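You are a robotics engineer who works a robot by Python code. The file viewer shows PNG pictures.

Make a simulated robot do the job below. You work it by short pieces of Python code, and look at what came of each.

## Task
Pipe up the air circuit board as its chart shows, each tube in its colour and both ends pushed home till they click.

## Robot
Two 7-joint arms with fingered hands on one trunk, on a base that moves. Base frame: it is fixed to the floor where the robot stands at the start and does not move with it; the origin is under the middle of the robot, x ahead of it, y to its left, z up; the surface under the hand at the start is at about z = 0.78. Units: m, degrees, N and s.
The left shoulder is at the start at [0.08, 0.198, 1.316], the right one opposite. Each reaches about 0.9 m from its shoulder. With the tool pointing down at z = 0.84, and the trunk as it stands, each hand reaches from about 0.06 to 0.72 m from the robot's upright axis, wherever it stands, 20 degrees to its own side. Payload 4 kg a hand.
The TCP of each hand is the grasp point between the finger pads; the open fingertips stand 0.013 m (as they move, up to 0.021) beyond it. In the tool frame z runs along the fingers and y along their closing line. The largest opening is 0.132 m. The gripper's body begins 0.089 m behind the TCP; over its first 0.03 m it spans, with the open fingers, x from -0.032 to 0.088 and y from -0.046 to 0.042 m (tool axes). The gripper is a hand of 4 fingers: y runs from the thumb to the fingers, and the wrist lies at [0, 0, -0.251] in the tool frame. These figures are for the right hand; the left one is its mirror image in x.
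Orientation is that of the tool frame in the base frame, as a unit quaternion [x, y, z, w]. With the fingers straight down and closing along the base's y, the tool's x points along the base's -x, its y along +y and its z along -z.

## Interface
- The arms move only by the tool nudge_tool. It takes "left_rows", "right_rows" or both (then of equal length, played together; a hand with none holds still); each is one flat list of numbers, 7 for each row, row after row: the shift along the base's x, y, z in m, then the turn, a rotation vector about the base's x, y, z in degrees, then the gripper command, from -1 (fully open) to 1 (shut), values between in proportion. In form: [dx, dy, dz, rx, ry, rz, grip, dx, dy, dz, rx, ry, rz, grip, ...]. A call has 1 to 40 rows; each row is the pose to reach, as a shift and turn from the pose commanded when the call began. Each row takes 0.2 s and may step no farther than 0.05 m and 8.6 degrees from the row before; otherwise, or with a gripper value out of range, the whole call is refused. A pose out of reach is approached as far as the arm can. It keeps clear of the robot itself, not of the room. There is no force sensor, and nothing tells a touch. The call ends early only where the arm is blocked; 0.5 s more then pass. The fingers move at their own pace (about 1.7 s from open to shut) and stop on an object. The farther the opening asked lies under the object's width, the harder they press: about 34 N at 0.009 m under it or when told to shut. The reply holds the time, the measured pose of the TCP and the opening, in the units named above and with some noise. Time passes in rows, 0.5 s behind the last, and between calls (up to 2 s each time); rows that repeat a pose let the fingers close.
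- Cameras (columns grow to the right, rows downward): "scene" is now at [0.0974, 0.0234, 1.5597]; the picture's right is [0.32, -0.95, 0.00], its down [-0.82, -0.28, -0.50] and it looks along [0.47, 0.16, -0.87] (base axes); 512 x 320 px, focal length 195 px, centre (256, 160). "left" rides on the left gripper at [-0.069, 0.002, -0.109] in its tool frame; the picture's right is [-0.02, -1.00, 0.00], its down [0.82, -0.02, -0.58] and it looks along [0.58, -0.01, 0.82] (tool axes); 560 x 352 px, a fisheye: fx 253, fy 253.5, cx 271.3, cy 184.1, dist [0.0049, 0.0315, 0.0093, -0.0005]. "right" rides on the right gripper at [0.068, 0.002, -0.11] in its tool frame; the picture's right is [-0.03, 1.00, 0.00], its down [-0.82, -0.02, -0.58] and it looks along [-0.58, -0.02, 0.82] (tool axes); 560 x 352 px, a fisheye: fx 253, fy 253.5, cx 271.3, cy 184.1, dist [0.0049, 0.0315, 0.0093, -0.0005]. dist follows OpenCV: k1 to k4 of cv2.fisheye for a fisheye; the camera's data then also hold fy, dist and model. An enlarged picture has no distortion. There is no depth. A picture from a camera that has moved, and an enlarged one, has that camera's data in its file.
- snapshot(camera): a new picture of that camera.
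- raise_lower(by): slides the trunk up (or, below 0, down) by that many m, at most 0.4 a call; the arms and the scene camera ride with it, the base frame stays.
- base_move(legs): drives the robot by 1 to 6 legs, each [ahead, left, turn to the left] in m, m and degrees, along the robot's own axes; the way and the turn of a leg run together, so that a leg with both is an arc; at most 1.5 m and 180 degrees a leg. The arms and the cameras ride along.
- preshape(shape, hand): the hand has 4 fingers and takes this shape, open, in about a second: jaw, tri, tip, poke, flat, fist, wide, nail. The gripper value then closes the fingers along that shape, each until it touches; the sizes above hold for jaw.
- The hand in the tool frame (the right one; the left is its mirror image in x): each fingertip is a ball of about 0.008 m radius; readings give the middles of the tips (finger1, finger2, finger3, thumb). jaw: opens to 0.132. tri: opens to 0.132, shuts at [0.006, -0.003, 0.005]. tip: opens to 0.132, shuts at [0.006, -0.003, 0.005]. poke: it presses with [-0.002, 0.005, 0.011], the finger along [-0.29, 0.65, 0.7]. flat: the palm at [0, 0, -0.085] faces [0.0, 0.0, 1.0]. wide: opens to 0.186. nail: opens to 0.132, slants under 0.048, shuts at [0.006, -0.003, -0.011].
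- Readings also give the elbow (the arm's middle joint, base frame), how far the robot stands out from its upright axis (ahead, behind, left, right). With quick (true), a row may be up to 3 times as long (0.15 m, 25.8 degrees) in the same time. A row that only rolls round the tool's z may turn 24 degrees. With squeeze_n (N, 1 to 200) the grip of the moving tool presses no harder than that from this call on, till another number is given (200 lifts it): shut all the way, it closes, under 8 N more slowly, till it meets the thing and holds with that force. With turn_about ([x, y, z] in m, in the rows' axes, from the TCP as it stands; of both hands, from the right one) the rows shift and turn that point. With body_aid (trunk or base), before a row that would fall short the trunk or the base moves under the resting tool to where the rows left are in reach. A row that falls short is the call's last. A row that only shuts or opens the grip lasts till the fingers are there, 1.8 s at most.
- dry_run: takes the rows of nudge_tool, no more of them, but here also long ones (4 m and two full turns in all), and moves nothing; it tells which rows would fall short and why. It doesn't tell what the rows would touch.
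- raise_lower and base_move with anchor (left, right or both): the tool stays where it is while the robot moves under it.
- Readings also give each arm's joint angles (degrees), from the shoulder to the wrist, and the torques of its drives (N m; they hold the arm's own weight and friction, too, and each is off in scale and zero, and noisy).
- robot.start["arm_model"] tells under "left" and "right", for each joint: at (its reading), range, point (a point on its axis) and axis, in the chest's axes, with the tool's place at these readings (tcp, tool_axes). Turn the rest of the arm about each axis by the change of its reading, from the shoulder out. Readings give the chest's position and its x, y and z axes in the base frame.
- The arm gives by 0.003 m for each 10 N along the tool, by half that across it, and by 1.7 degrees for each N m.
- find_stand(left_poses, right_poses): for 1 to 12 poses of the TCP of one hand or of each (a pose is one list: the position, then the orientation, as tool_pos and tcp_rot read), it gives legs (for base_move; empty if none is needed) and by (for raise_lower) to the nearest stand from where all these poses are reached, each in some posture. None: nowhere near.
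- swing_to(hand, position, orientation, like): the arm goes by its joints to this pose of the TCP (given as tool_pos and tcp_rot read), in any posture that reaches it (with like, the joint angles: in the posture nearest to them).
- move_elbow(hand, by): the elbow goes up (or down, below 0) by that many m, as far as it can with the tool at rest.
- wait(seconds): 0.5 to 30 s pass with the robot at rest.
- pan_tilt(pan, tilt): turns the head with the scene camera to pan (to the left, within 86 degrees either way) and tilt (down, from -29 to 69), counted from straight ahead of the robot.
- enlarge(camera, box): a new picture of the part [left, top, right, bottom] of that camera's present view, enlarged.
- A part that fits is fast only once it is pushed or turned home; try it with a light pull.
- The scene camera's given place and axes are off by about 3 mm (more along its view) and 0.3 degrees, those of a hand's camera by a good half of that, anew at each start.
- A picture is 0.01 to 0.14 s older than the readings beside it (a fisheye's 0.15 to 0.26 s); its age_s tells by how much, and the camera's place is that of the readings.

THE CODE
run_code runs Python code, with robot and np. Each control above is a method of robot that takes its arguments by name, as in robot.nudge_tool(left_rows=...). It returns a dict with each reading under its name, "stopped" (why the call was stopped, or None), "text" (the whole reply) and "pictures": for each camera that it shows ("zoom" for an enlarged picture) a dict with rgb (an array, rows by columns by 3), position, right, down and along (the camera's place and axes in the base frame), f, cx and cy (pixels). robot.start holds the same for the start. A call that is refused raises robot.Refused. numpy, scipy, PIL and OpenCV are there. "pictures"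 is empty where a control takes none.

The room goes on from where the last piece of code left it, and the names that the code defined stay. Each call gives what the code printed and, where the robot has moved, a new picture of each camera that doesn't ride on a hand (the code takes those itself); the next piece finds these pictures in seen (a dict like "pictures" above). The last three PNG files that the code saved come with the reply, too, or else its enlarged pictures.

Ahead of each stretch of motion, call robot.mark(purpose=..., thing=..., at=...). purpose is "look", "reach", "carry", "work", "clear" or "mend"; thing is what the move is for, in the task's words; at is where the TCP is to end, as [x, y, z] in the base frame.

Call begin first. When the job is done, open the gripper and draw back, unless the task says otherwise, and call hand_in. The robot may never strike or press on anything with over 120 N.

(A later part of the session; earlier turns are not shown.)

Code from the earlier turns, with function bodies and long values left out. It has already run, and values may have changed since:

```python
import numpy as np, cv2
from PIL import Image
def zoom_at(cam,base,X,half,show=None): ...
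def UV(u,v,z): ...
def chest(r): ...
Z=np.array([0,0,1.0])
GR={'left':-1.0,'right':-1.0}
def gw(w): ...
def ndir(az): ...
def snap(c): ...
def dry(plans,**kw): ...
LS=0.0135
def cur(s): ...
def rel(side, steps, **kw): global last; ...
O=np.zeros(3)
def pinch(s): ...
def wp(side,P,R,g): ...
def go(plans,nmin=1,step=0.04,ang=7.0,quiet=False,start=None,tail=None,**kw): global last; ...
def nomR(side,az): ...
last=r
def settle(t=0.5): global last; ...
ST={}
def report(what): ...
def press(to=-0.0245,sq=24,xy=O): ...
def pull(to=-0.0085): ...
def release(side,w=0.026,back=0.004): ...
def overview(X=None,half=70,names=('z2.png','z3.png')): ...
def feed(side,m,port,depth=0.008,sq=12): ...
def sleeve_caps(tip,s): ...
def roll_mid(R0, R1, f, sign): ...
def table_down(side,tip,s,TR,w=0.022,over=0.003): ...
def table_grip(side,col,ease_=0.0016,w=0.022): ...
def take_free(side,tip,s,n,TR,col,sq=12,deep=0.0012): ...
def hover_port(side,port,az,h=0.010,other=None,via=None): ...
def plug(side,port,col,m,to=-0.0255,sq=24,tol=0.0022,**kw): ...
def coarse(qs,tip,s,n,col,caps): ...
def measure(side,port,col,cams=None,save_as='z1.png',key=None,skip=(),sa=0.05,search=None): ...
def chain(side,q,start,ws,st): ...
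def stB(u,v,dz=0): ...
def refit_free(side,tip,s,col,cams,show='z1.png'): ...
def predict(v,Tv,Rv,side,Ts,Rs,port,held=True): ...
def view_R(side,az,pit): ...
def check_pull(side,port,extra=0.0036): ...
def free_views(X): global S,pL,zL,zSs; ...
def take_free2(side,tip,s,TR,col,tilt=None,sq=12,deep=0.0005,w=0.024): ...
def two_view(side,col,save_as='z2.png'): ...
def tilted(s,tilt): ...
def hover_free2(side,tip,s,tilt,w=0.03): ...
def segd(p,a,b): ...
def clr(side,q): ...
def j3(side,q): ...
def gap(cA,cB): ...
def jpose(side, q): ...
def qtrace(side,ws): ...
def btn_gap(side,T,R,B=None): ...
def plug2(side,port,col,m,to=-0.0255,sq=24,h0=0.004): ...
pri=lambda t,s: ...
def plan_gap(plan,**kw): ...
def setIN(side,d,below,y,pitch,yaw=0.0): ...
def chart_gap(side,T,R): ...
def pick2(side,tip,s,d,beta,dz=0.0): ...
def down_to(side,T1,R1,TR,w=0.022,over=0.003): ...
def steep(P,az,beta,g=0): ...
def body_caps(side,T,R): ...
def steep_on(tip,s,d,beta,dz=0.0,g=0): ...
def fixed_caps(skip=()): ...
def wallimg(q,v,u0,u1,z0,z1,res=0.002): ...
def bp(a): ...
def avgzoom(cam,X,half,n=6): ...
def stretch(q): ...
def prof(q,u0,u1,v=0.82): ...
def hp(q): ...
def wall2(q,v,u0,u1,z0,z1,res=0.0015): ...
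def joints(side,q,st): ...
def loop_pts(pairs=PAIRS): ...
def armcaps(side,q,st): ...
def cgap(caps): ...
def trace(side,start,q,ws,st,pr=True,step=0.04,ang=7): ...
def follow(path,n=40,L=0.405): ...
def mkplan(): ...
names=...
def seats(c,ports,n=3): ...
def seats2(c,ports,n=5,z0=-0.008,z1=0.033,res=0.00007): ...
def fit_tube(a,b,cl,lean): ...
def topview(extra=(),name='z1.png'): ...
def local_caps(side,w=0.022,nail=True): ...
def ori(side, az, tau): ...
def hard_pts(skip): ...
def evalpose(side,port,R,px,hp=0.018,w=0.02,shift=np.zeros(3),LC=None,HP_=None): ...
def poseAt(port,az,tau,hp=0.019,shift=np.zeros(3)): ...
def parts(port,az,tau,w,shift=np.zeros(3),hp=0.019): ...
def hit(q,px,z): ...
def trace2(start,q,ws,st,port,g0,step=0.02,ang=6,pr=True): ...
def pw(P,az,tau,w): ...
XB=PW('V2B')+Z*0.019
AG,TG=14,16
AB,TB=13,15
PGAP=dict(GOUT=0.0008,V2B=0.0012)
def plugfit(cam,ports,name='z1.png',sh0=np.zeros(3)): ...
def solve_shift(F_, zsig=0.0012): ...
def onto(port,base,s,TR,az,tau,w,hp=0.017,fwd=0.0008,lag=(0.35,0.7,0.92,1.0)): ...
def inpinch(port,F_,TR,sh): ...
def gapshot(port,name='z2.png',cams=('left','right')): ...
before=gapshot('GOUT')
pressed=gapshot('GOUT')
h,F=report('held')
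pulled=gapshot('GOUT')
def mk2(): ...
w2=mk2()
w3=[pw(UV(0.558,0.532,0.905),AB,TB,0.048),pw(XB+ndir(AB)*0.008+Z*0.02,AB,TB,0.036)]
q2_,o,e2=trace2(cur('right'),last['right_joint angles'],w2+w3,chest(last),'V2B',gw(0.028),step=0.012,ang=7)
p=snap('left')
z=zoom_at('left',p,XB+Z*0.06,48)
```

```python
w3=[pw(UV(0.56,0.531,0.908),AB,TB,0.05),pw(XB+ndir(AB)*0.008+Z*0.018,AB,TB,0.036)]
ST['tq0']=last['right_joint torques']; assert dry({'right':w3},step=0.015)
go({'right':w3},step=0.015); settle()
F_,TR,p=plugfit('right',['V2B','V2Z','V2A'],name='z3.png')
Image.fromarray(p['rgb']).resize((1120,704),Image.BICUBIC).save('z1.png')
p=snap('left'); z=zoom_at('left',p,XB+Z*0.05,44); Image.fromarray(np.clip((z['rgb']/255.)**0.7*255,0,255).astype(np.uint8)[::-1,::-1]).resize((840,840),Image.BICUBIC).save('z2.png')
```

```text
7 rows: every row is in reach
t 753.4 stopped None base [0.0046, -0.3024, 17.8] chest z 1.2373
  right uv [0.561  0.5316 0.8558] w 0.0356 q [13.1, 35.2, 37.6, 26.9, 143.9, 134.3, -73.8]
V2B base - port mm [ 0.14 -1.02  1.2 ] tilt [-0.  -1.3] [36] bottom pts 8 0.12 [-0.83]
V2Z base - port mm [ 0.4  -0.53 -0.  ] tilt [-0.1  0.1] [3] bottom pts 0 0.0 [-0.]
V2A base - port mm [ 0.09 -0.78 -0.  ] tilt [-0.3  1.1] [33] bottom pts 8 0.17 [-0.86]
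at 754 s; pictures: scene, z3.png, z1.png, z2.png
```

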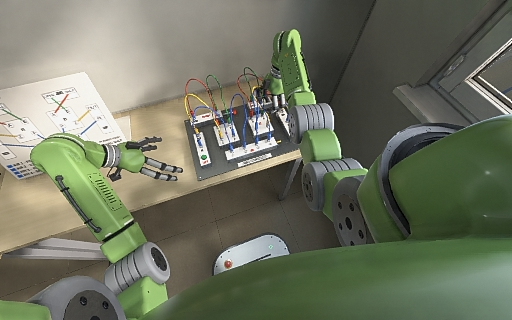

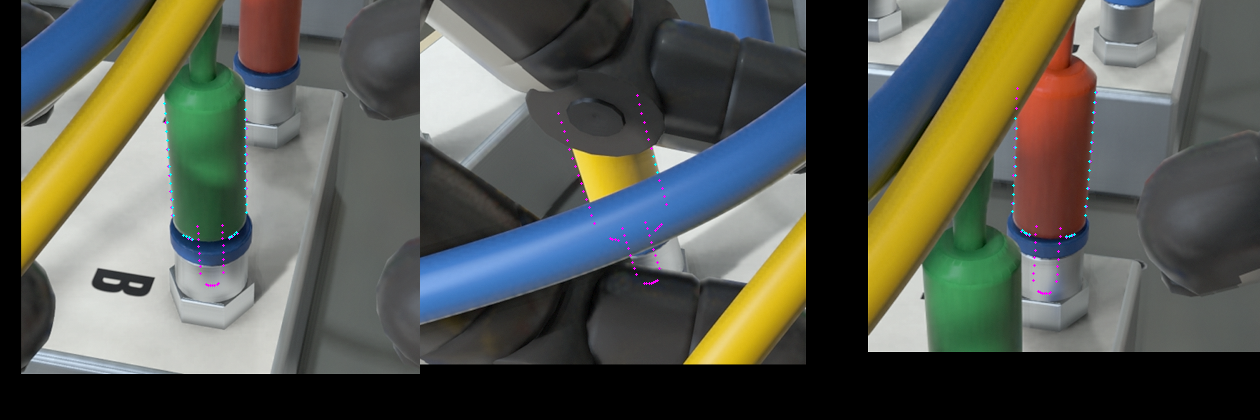

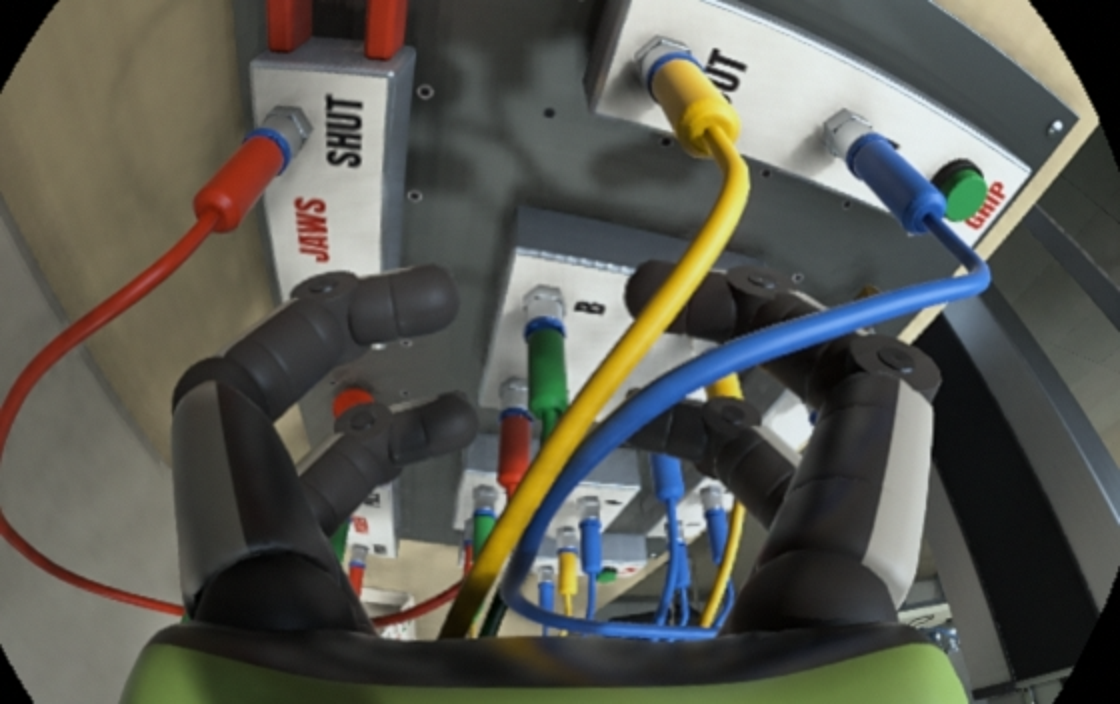

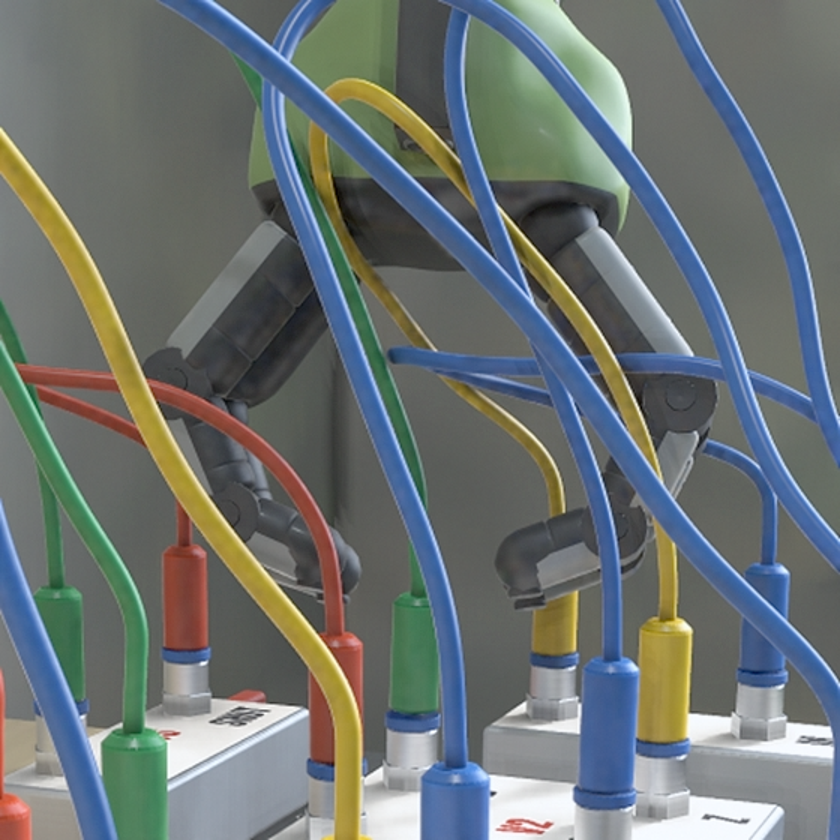

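```python
PGAP['GOUT']=0.0
F_,TR,p=plugfit('right',['V2B','V2A','SHUT','GOUT'],name='z3.png'); sh=solve_shift(F_); b2,s_,e=inpinch('V2B',F_,TR,sh)
assert np.linalg.norm(sh)<0.003
onto('V2B',b2,s_,TR,AB,TB,0.024,hp=0.018)
F_,TR,p=plugfit('right',['V2B','V2A','SHUT'],name='z3.png'); sh=solve_shift(F_); b2,s_,e=inpinch('V2B',F_,TR,sh)
Image.fromarray(p['rgb']).resize((1120,704),Image.BICUBIC).save('z1.png')
p=snap('left'); z=zoom_at('left',p,XB+Z*0.04,40); Image.fromarray(np.clip((z['rgb']/255.)**0.7*255,0,255).astype(np.uint8)[::-1,::-1]).resize((840,840),Image.BICUBIC).save('z2.png')
```

```text
V2B base - port mm [ 0.14 -1.02  1.2 ] tilt [-0.  -1.3] [36] bottom pts 8 0.11 [-0.83]
V2A base - port mm [ 0.09 -0.77 -0.  ] tilt [-0.3  1. ] [33] bottom pts 8 0.19 [-0.84]
SHUT base - port mm [ 0.42 -1.43 -0.  ] tilt [0. 0.] [36] bottom pts 8 0.04 [-1.37]
GOUT base - port mm [ 0.19 -0.23 -0.  ] tilt [-0.3 -0.4] [27] bottom pts 7 0.03 [-1.07]
shift [-0.05 -0.85 -0.41] res mm [0.28 0.26 0.35 0.48]
pinch 36.7 mm up the sleeve; axis 7.2 mm beyond the pinch, 0.8 mm along y
moved [ -6.1  -1.8 -18.8] force [ 0.  -0.2  0.2] None
V2B base - port mm [ 0.35 -0.59  1.2 ] tilt [-0.  -1.4] [36] bottom pts 8 0.09 [-1.13]
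V2A base - port mm [ 0.39 -0.29 -0.  ] tilt [0. 1.] [36] bottom pts 8 0.11 [-1.03]
SHUT base - port mm [ 0.63 -1.46 -0.  ] tilt [0.2 0.5] [36] bottom pts 8 0.09 [-2.39]
shift [-0.07 -0.66 -0.52] res mm [0.13 0.36 0.45]
pinch 19.0 mm up the sleeve; axis 0.8 mm beyond the pinch, -0.2 mm along y
at 756 s; pictures: scene, z3.png, z1.png, z2.png
```

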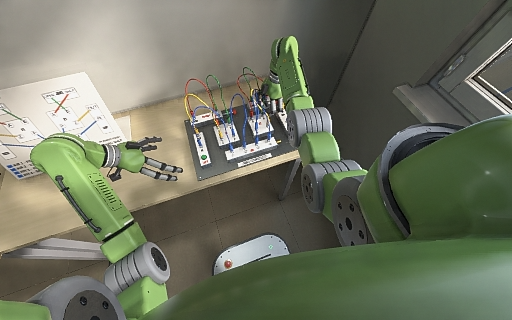

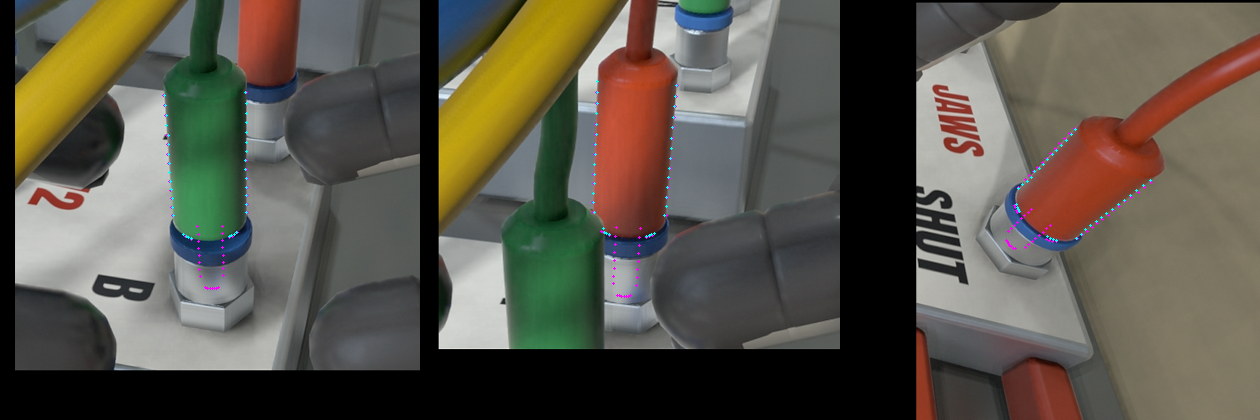

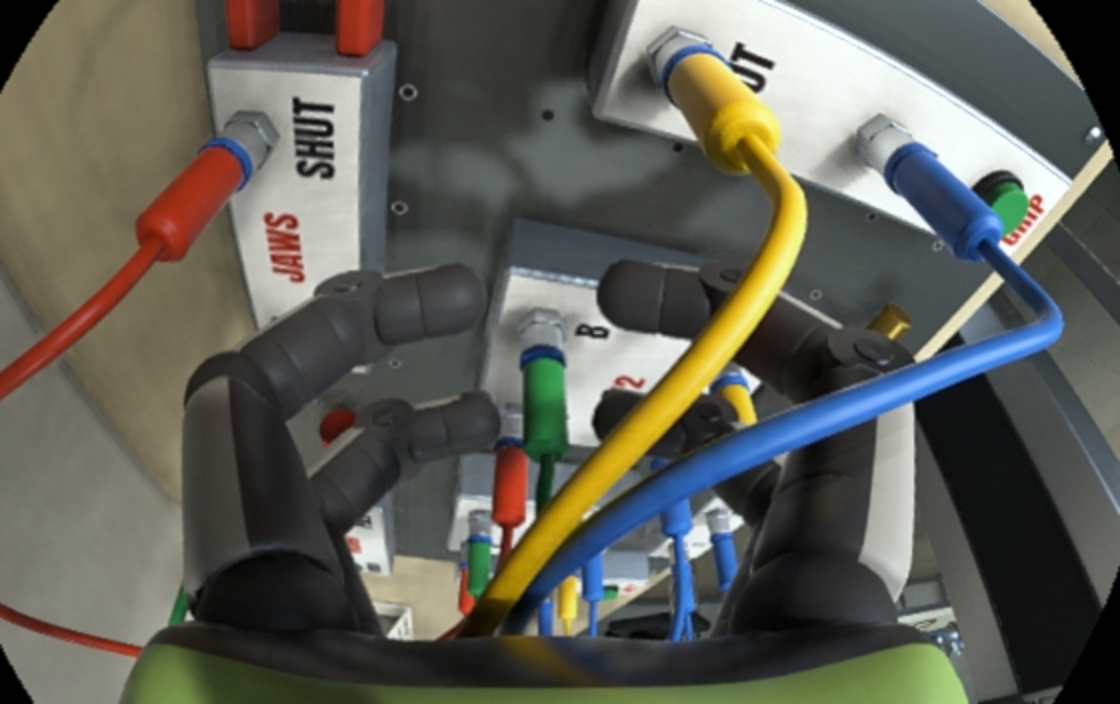

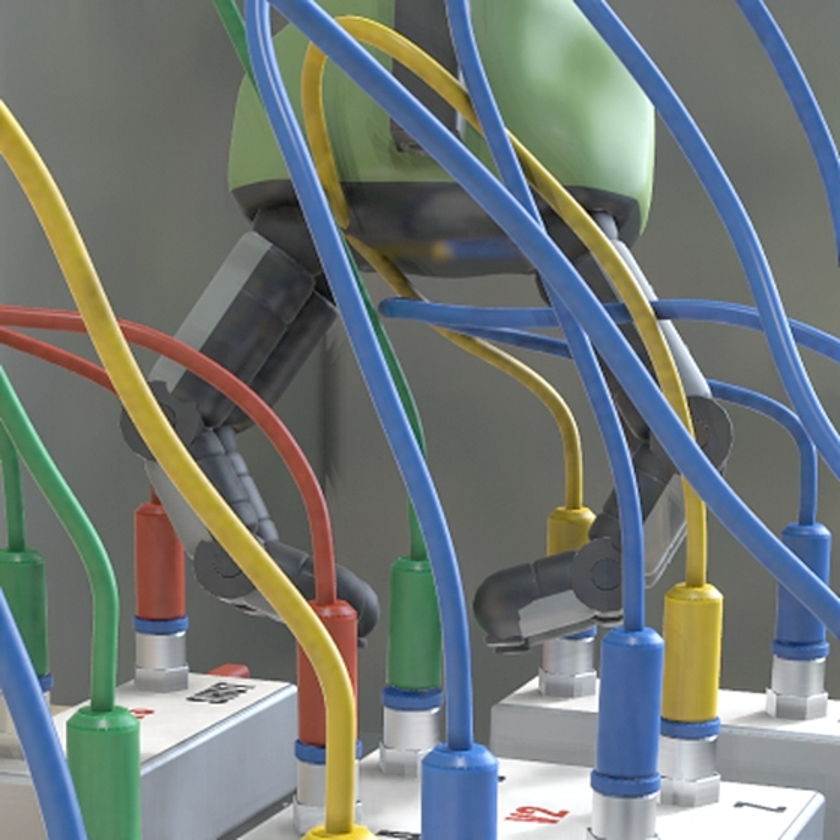

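```python
before=gapshot('V2B')
robot.mark(purpose='work',thing='press the green tube end home in V2 B',at=list((cur('right')[0]-Z*0.002).round(3)))
ST.update(tq0=last['right_joint torques'],T0=cur('right')[0].copy(),h0=-LS+0.0012,cmd=-LS+0.0012,side='right',port='V2B')
rel('right',[(O,1.0)],squeeze_n=12); report('shut')
ft=last['right_fingertips']; wd=ft[1][1]-ft[2][1]; print(wd)
if wd>0.0195:
    press(ST['cmd']-0.0125,26); settle(); h,F=report('settled')
pressed=gapshot('V2B'); Image.fromarray(np.hstack([before,pressed])).save('z2.png')
```

```text
shut tip -11.4 mm (commanded -12.3) drift [-0.2 -0.3] force [-0.2  0.1 -0.2] tips [0.0061, 0.0131, -0.0137, -0.0061] None
0.0268
pressed tip -16.0 mm (commanded -24.8) drift [-0.6 -0.2] force [ -0.8   3.8 -16.5] tips [0.0034, 0.0109, -0.0128, -0.0048] None
settled tip -16.0 mm (commanded -24.8) drift [-0.6 -0.3] force [  0.4   2.7 -15.9] tips [0.0034, 0.0109, -0.0128, -0.0048] None
at 759 s; pictures: scene, z2.png
```

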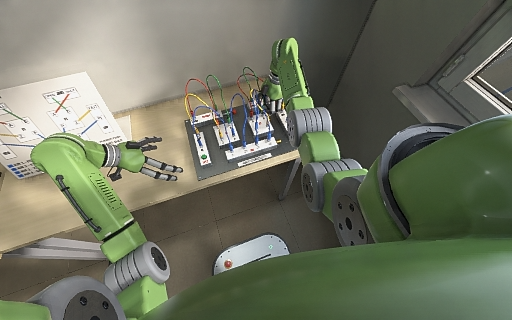

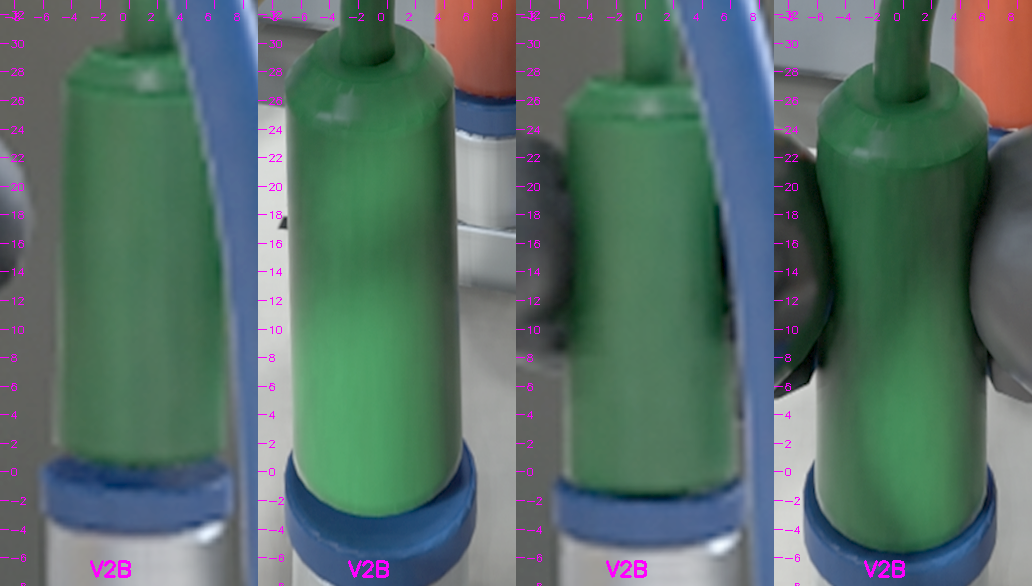

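```python
robot.mark(purpose='work',thing='light pull on the tube end in V2 B',at=list((cur('right')[0]+Z*0.001).round(3)))
pull(h+0.0031); settle(); h,F=report('held')
pulled=gapshot('V2B'); Image.fromarray(np.hstack([before,pressed,pulled])).save('z2.png')
```

```text
pulled tip -15.1 mm (commanded -12.9) drift [0.9 0.5] force [ 1.9 -2.5  2.1] tips [0.0034, 0.0109, -0.0113, -0.0048] None
held tip -14.9 mm (commanded -12.9) drift [1.  0.5] force [2.  0.4 2.3] tips [0.0034, 0.0109, -0.0113, -0.0048] None
at 761 s; pictures: scene, z2.png
```

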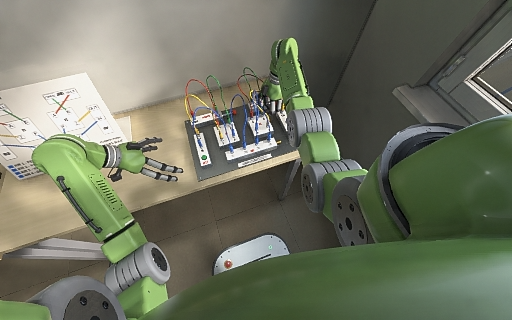

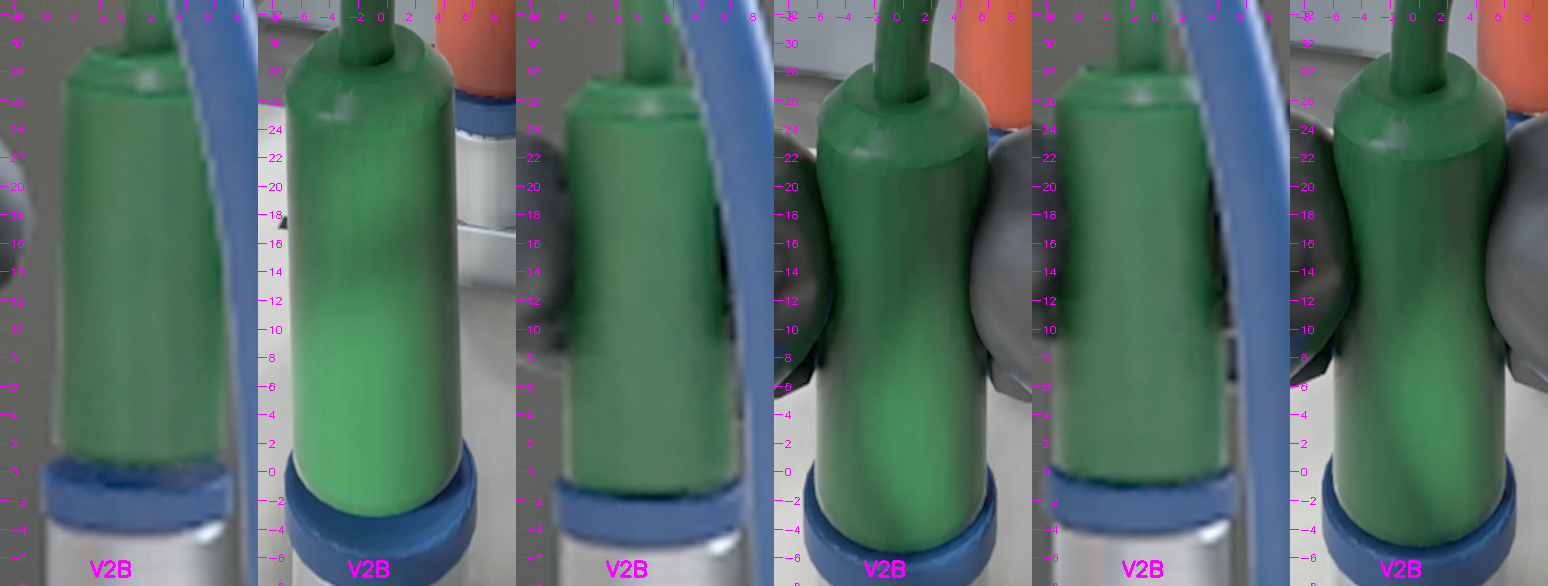

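```python
ST['cmd']+=0.0013; rel('right',[(Z*0.0013,1.0)]); settle(); h,F=report('held')
pulled=gapshot('V2B'); Image.fromarray(np.hstack([before,pressed,pulled])).save('z2.png')
```

```text
held tip -14.6 mm (commanded -11.6) drift [1.1 0.2] force [-0.3 -1.6  5.2] tips [0.0034, 0.0105, -0.0113, -0.0048] None
at 762 s; pictures: scene, z2.png
```

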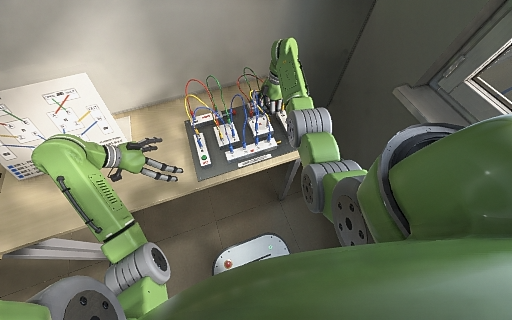

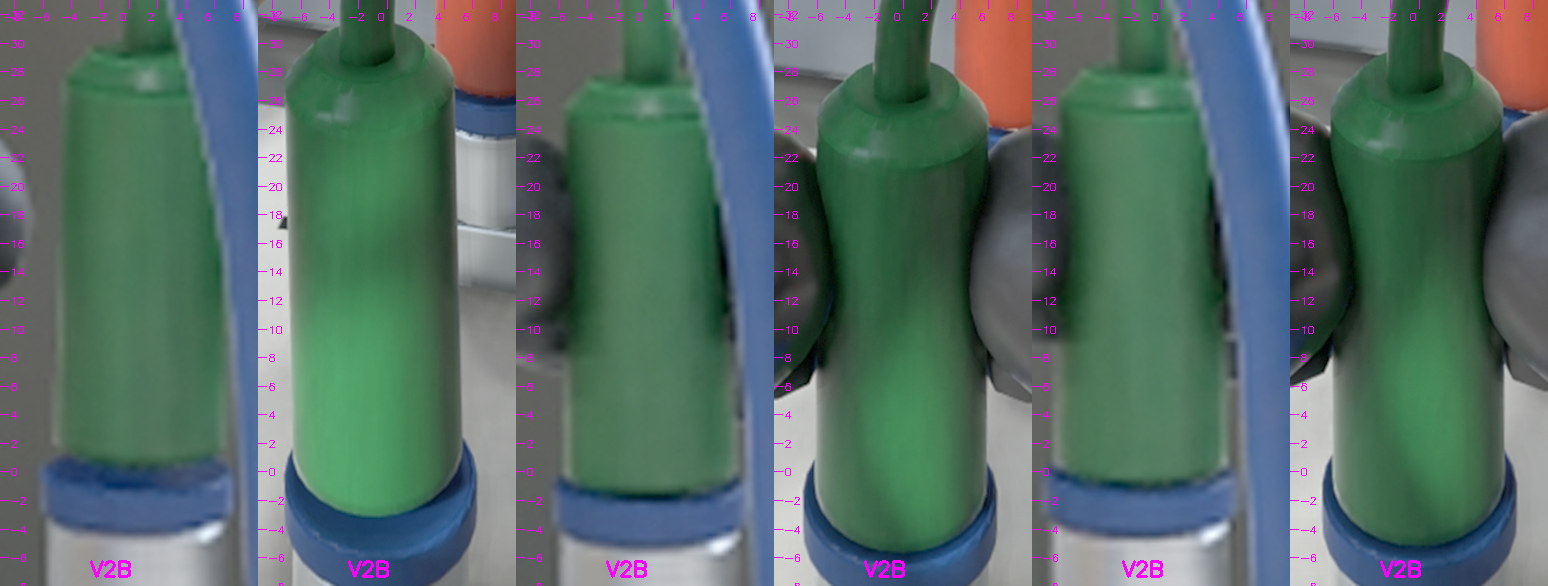

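```python
robot.mark(purpose='clear',thing='green tube end in V2 B',at=list(pw(UV(0.57,0.536,0.945),AB,TB,0.052)[0].round(3)))
release('right',0.036,0.003)
w4=[pw(XB+ndir(AB)*0.008+Z*0.018,AB,TB,0.046),pw(UV(0.56,0.531,0.908),AB,TB,0.052),pw(UV(0.57,0.536,0.945),AB,TB,0.054)]
assert dry({'right':w4},step=0.015); go({'right':w4},step=0.015); settle()
p=snap('right'); Image.fromarray(p['rgb']).resize((1120,704),Image.BICUBIC).save('z1.png')
p=snap('left'); z=zoom_at('left',p,XB+Z*0.06,48); Image.fromarray(np.clip((z['rgb']/255.)**0.7*255,0,255).astype(np.uint8)[::-1,::-1]).resize((840,840),Image.BICUBIC).save('z2.png')
w5=[pw(UV(0.615,0.532,0.962),AB,16,0.06),pw(UV(0.685,0.50,0.955),-5,17,0.1),pw(UV(0.705,0.43,0.945),-45,22,0.132)]
q,o,e=trace2(cur('right'),last['right_joint angles'],w5,chest(last),None,GR['right'],step=0.025,ang=7); print(q.round()); dry({'right':w5},step=0.025)
```

```text
9 rows: every row is in reach
t 765.1 stopped None base [0.0045, -0.3024, 17.8] chest z 1.2408
  right uv [0.5829 0.5396 0.9321] w 0.0527 q [15.1, 42.4, 42.9, 18.5, 137.8, 143.0, -81.0]
 marg       16   14   12   11   11   11   10   10   10   10   10   11   11
 q1         16   18   20   23   26   28   30   32   33   35   36   37   38
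 q2         45   47   48   46   43   40   35   28   22   17   12    8    7
 hard       57   64   76   81   82   87   88   89   90   93   96   98   99
 f-green    27   42   63   86  110  133  147  158  169  172  176  178  179
 f-yellow    8   12   27   44   64   82   90   96  104  114  125  134  137
 f-blue     21   34   46   55   64   73   77   79   82   85   89   92   94
 f-other    48   59   72   82   97  116  131  146  160  168  164  162  161
 b-yellow   71   86  102  116  131  146  156  164  171  178  185  191  193
 b-other    53   72   96  119  139  148  153  155  157  159  162  165  166
[ 38.   7.  60.  52. 140. 153. -47.]
13 rows: every row is in reach
at 766 s; pictures: scene, z1.png, z2.png
```

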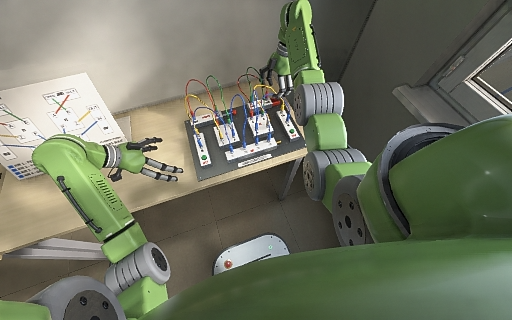

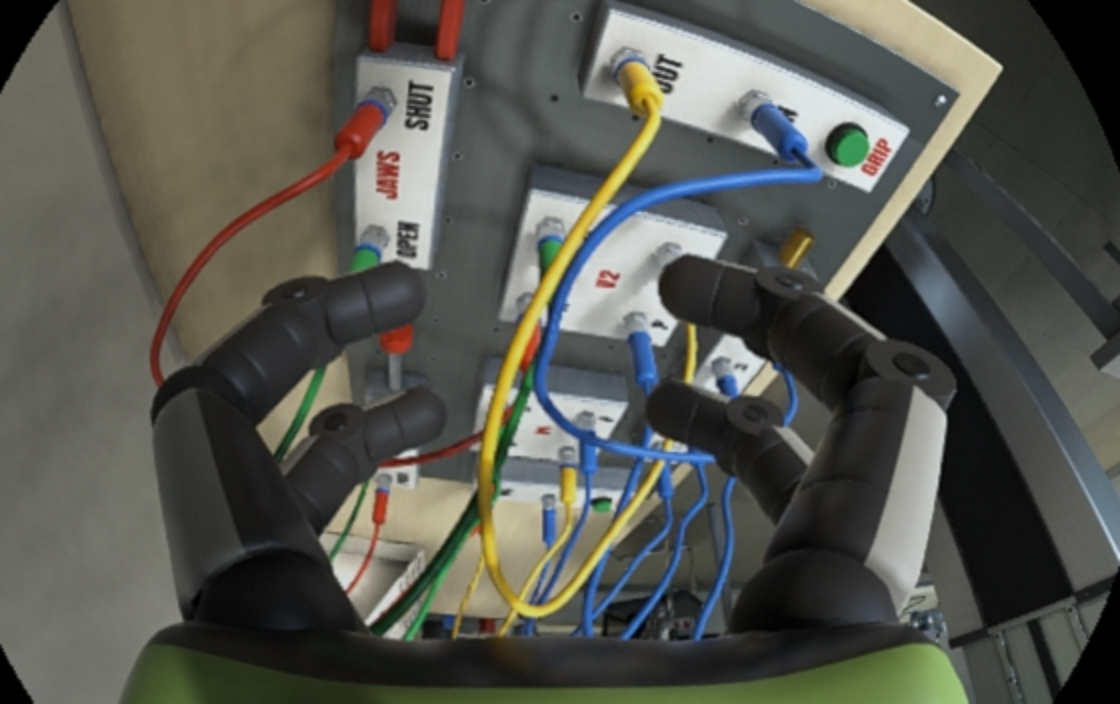

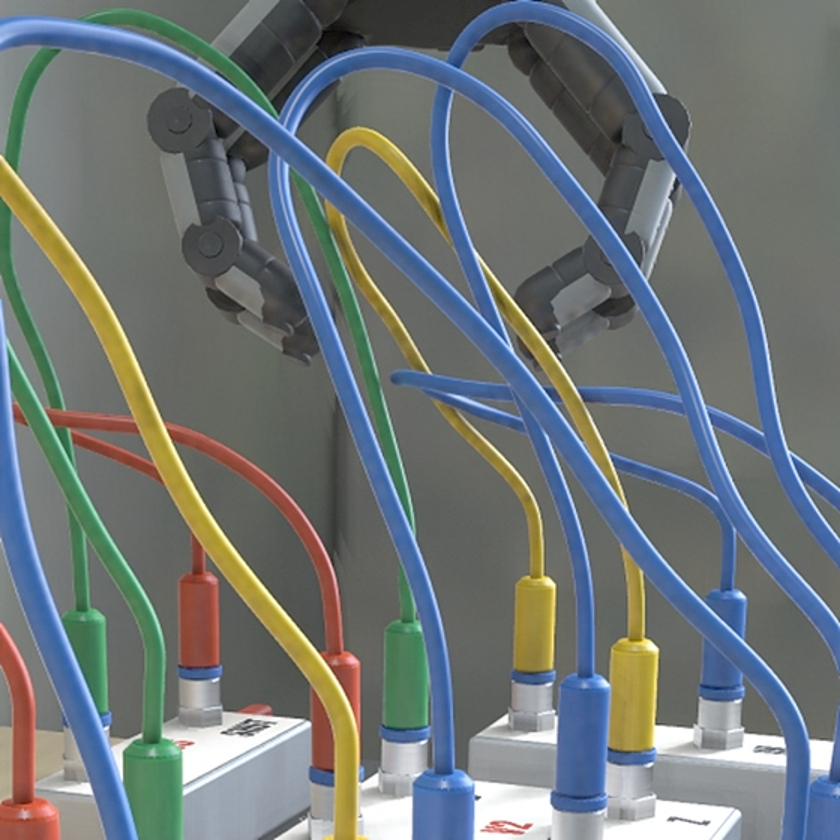

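```python
w5=[pw(UV(0.615,0.532,0.962),AB,16,0.06),pw(UV(0.69,0.50,0.95),-5,19,0.1),pw(UV(0.725,0.425,0.91),-42,33,0.132)]
q,o,e=trace2(cur('right'),last['right_joint angles'],w5,chest(last),None,GR['right'],step=0.025,ang=7); print(q.round())
assert o[:,0].min()>5 and o[:,3:].min()>5 and dry({'right':w5},step=0.025)
robot.mark(purpose='clear',thing='air circuit board',at=list(w5[-1][0].round(3)))
go({'right':w5},step=0.025); settle(1.0)
for c,f in (('right','z1.png'),('left','z2.png')):
    Image.fromarray(seats(c,names,2)).save(f)
overview(UV(0.45,0.5,0.88),70,names=('z3.png',))
```

```text
marg       16   14   13   12   12   12   11   11   11   12   13    9    7
 q1         16   18   20   23   26   29   32   34   37   39   42   44   44
 q2         45   47   48   47   45   42   38   32   27   22   18   15   13
 hard       57   64   75   80   80   84   85   84   85   87   91   93   92
 f-green    27   42   63   86  111  135  152  165  176  182  188  192  194
 f-yellow    8   13   27   44   63   81   90   96  105  116  129  139  144
 f-blue     21   34   46   54   62   71   75   76   78   82   87   91   93
 f-other    48   59   72   81   96  114  131  146  162  178  189  189  190
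 b-yellow   71   86  102  116  131  146  158  163  169  177  186  193  196
 b-other    53   73   96  120  137  146  151  151  152  154  157  161  162
[ 44.  13.  41.  60. 157. 147. -48.]
13 rows: every row is in reach
t 768.7 stopped None base [0.0045, -0.3023, 17.8] chest z 1.2378
  right uv [0.7329 0.4186 0.8911] w 0.1311 q [44.9, 11.0, 47.7, 54.8, 157.6, 145.3, -48.2]
at 770 s; pictures: scene, z1.png, z2.png, z3.png
```

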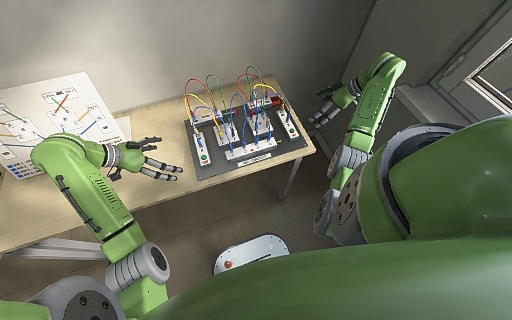

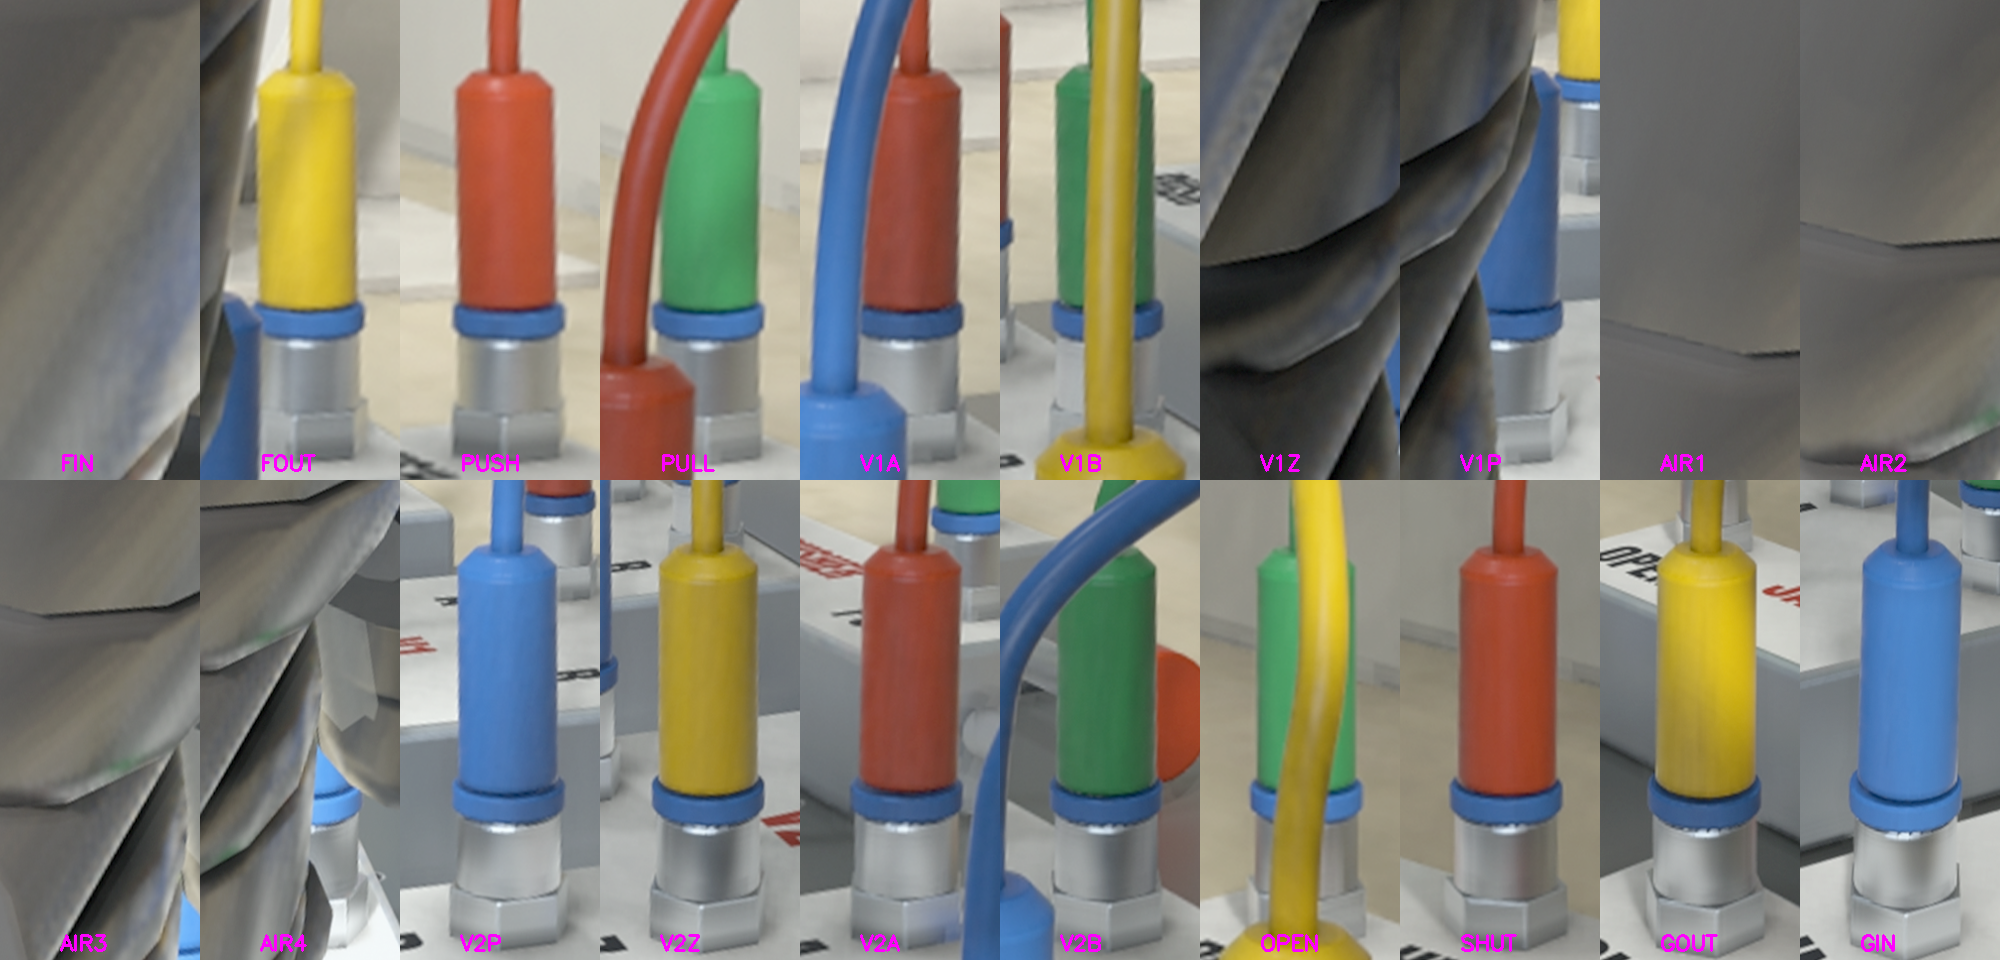

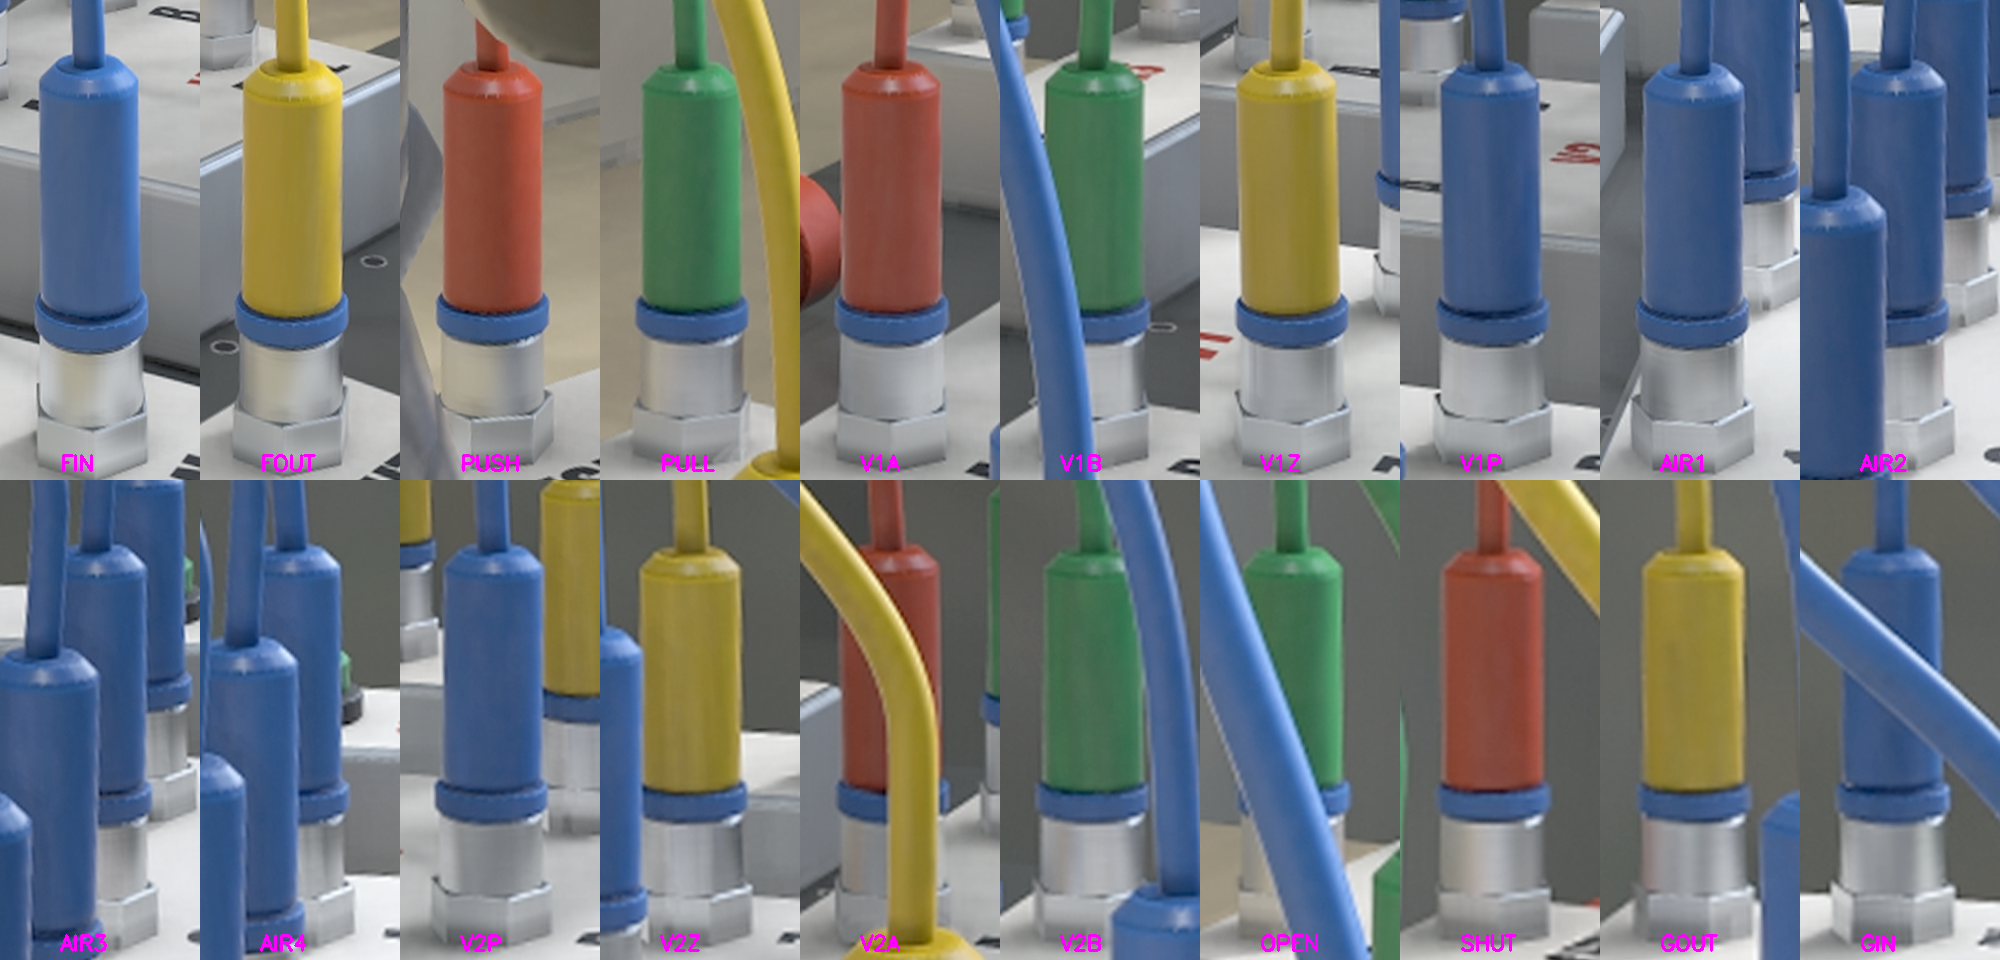

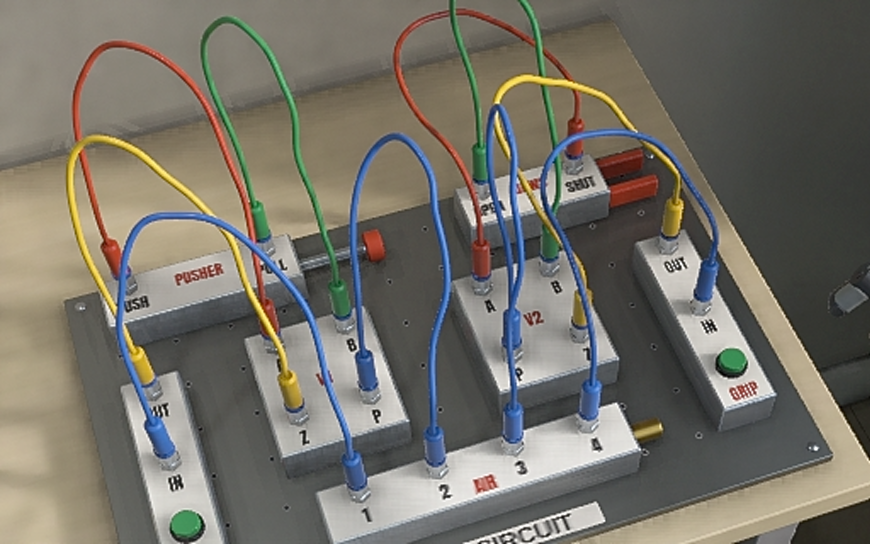

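```python
wr=[pw(UV(0.755,0.375,0.95),-58,30,0.132)]; wl=[wp('left',UV(0.075,0.385,0.94),nomR('left',208),-1.0)]
plan={'left':wl,'right':wr}
q,o,e=trace2(cur('right'),last['right_joint angles'],wr,chest(last),None,GR['right'],step=0.03,ang=7); print(q.round())
ql,rows,el=trace('left',cur('left'),last['left_joint angles'],wl,chest(last),step=0.03); print(ql.round())
if o[:,0].min()>3 and rows[:,0].min()>5 and dry(plan,step=0.03):
    robot.mark(purpose='clear',thing='air circuit board',at=list(wr[-1][0].round(3)))
    go(plan,step=0.03); settle()
S=snap('scene'); a=zoom_at('scene',S,UV(0.45,0.5,0.88),75); b=zoom_at('scene',S,UV(-0.24,0.66,0.9),85)
Image.fromarray(cv2.resize(np.clip((a['rgb']/255.)**0.8*255,0,255).astype(np.uint8),None,fx=2,fy=2,interpolation=cv2.INTER_CUBIC)).save('z1.png')
Image.fromarray(cv2.resize(b['rgb'],None,fx=2,fy=2,interpolation=cv2.INTER_CUBIC)).save('z2.png')
```

```text
marg        9   12    8
 q1         46   48   50
 q2          7    4    1
 hard      109  127  145
 f-green   209  222  236
 f-yellow  162  177  193
 f-blue    110  126  143
 f-other   197  203  212
 b-yellow  218  240  260
 b-other   182  202  222
[ 50.   1.  56.  67. 146. 156. -43.]
  marg [16, 13, 10]
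  loops [131, 154, 166]
  wall [317, 320, 323]
  chart [185, 184, 187]
  q1 [19, 22, 25]
  q2 [-22, -22, -22]
  q4 [73, 74, 75]
[  25.  -22.   73.   75.  108. -154.  -88.]
3 rows: every row is in reach
t 770.9 stopped None base [0.0045, -0.3024, 17.8] chest z 1.2378
  left uv [0.0821 0.392  0.9554] w 0.1322 q [25.0, -26.2, 79.7, 70.0, 104.1, -150.1, -93.2]
  right uv [0.7616 0.3669 0.9346] w 0.1318 q [50.4, 0.4, 59.0, 64.0, 148.2, 154.1, -41.8]
at 771 s; pictures: scene, z1.png, z2.png
```

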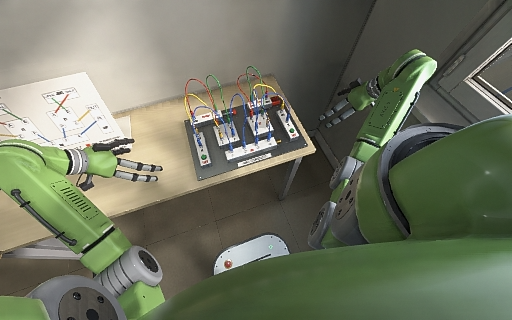

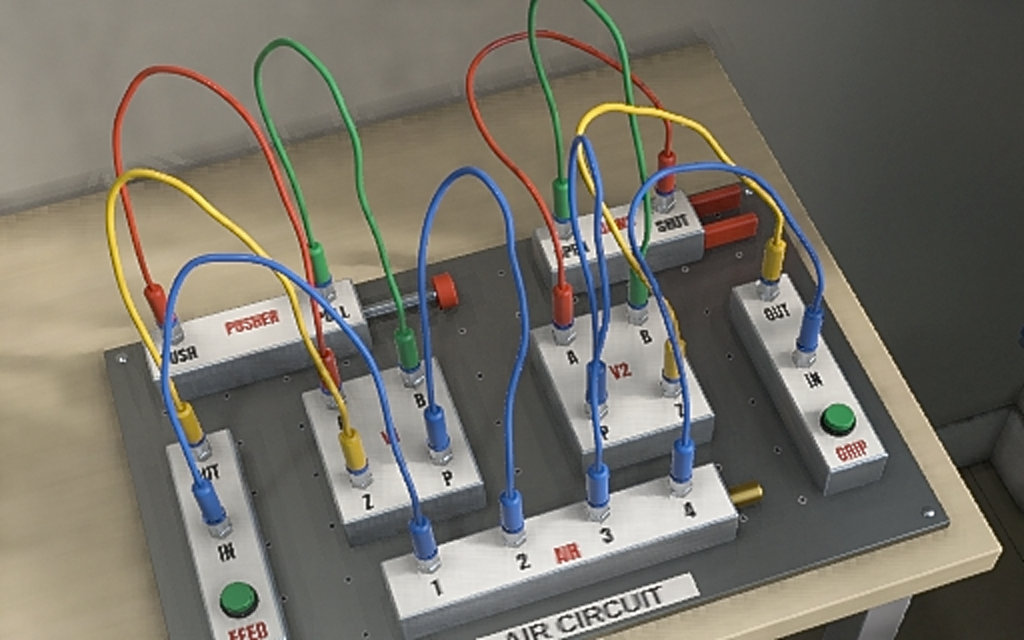

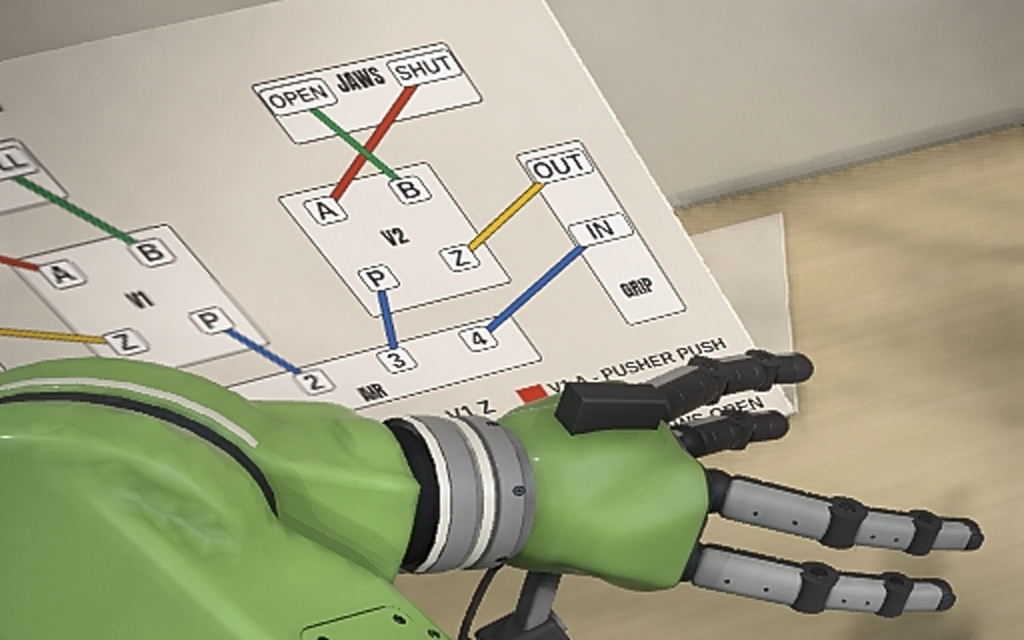

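Request:
hand_in()

```text
Handed in.
```

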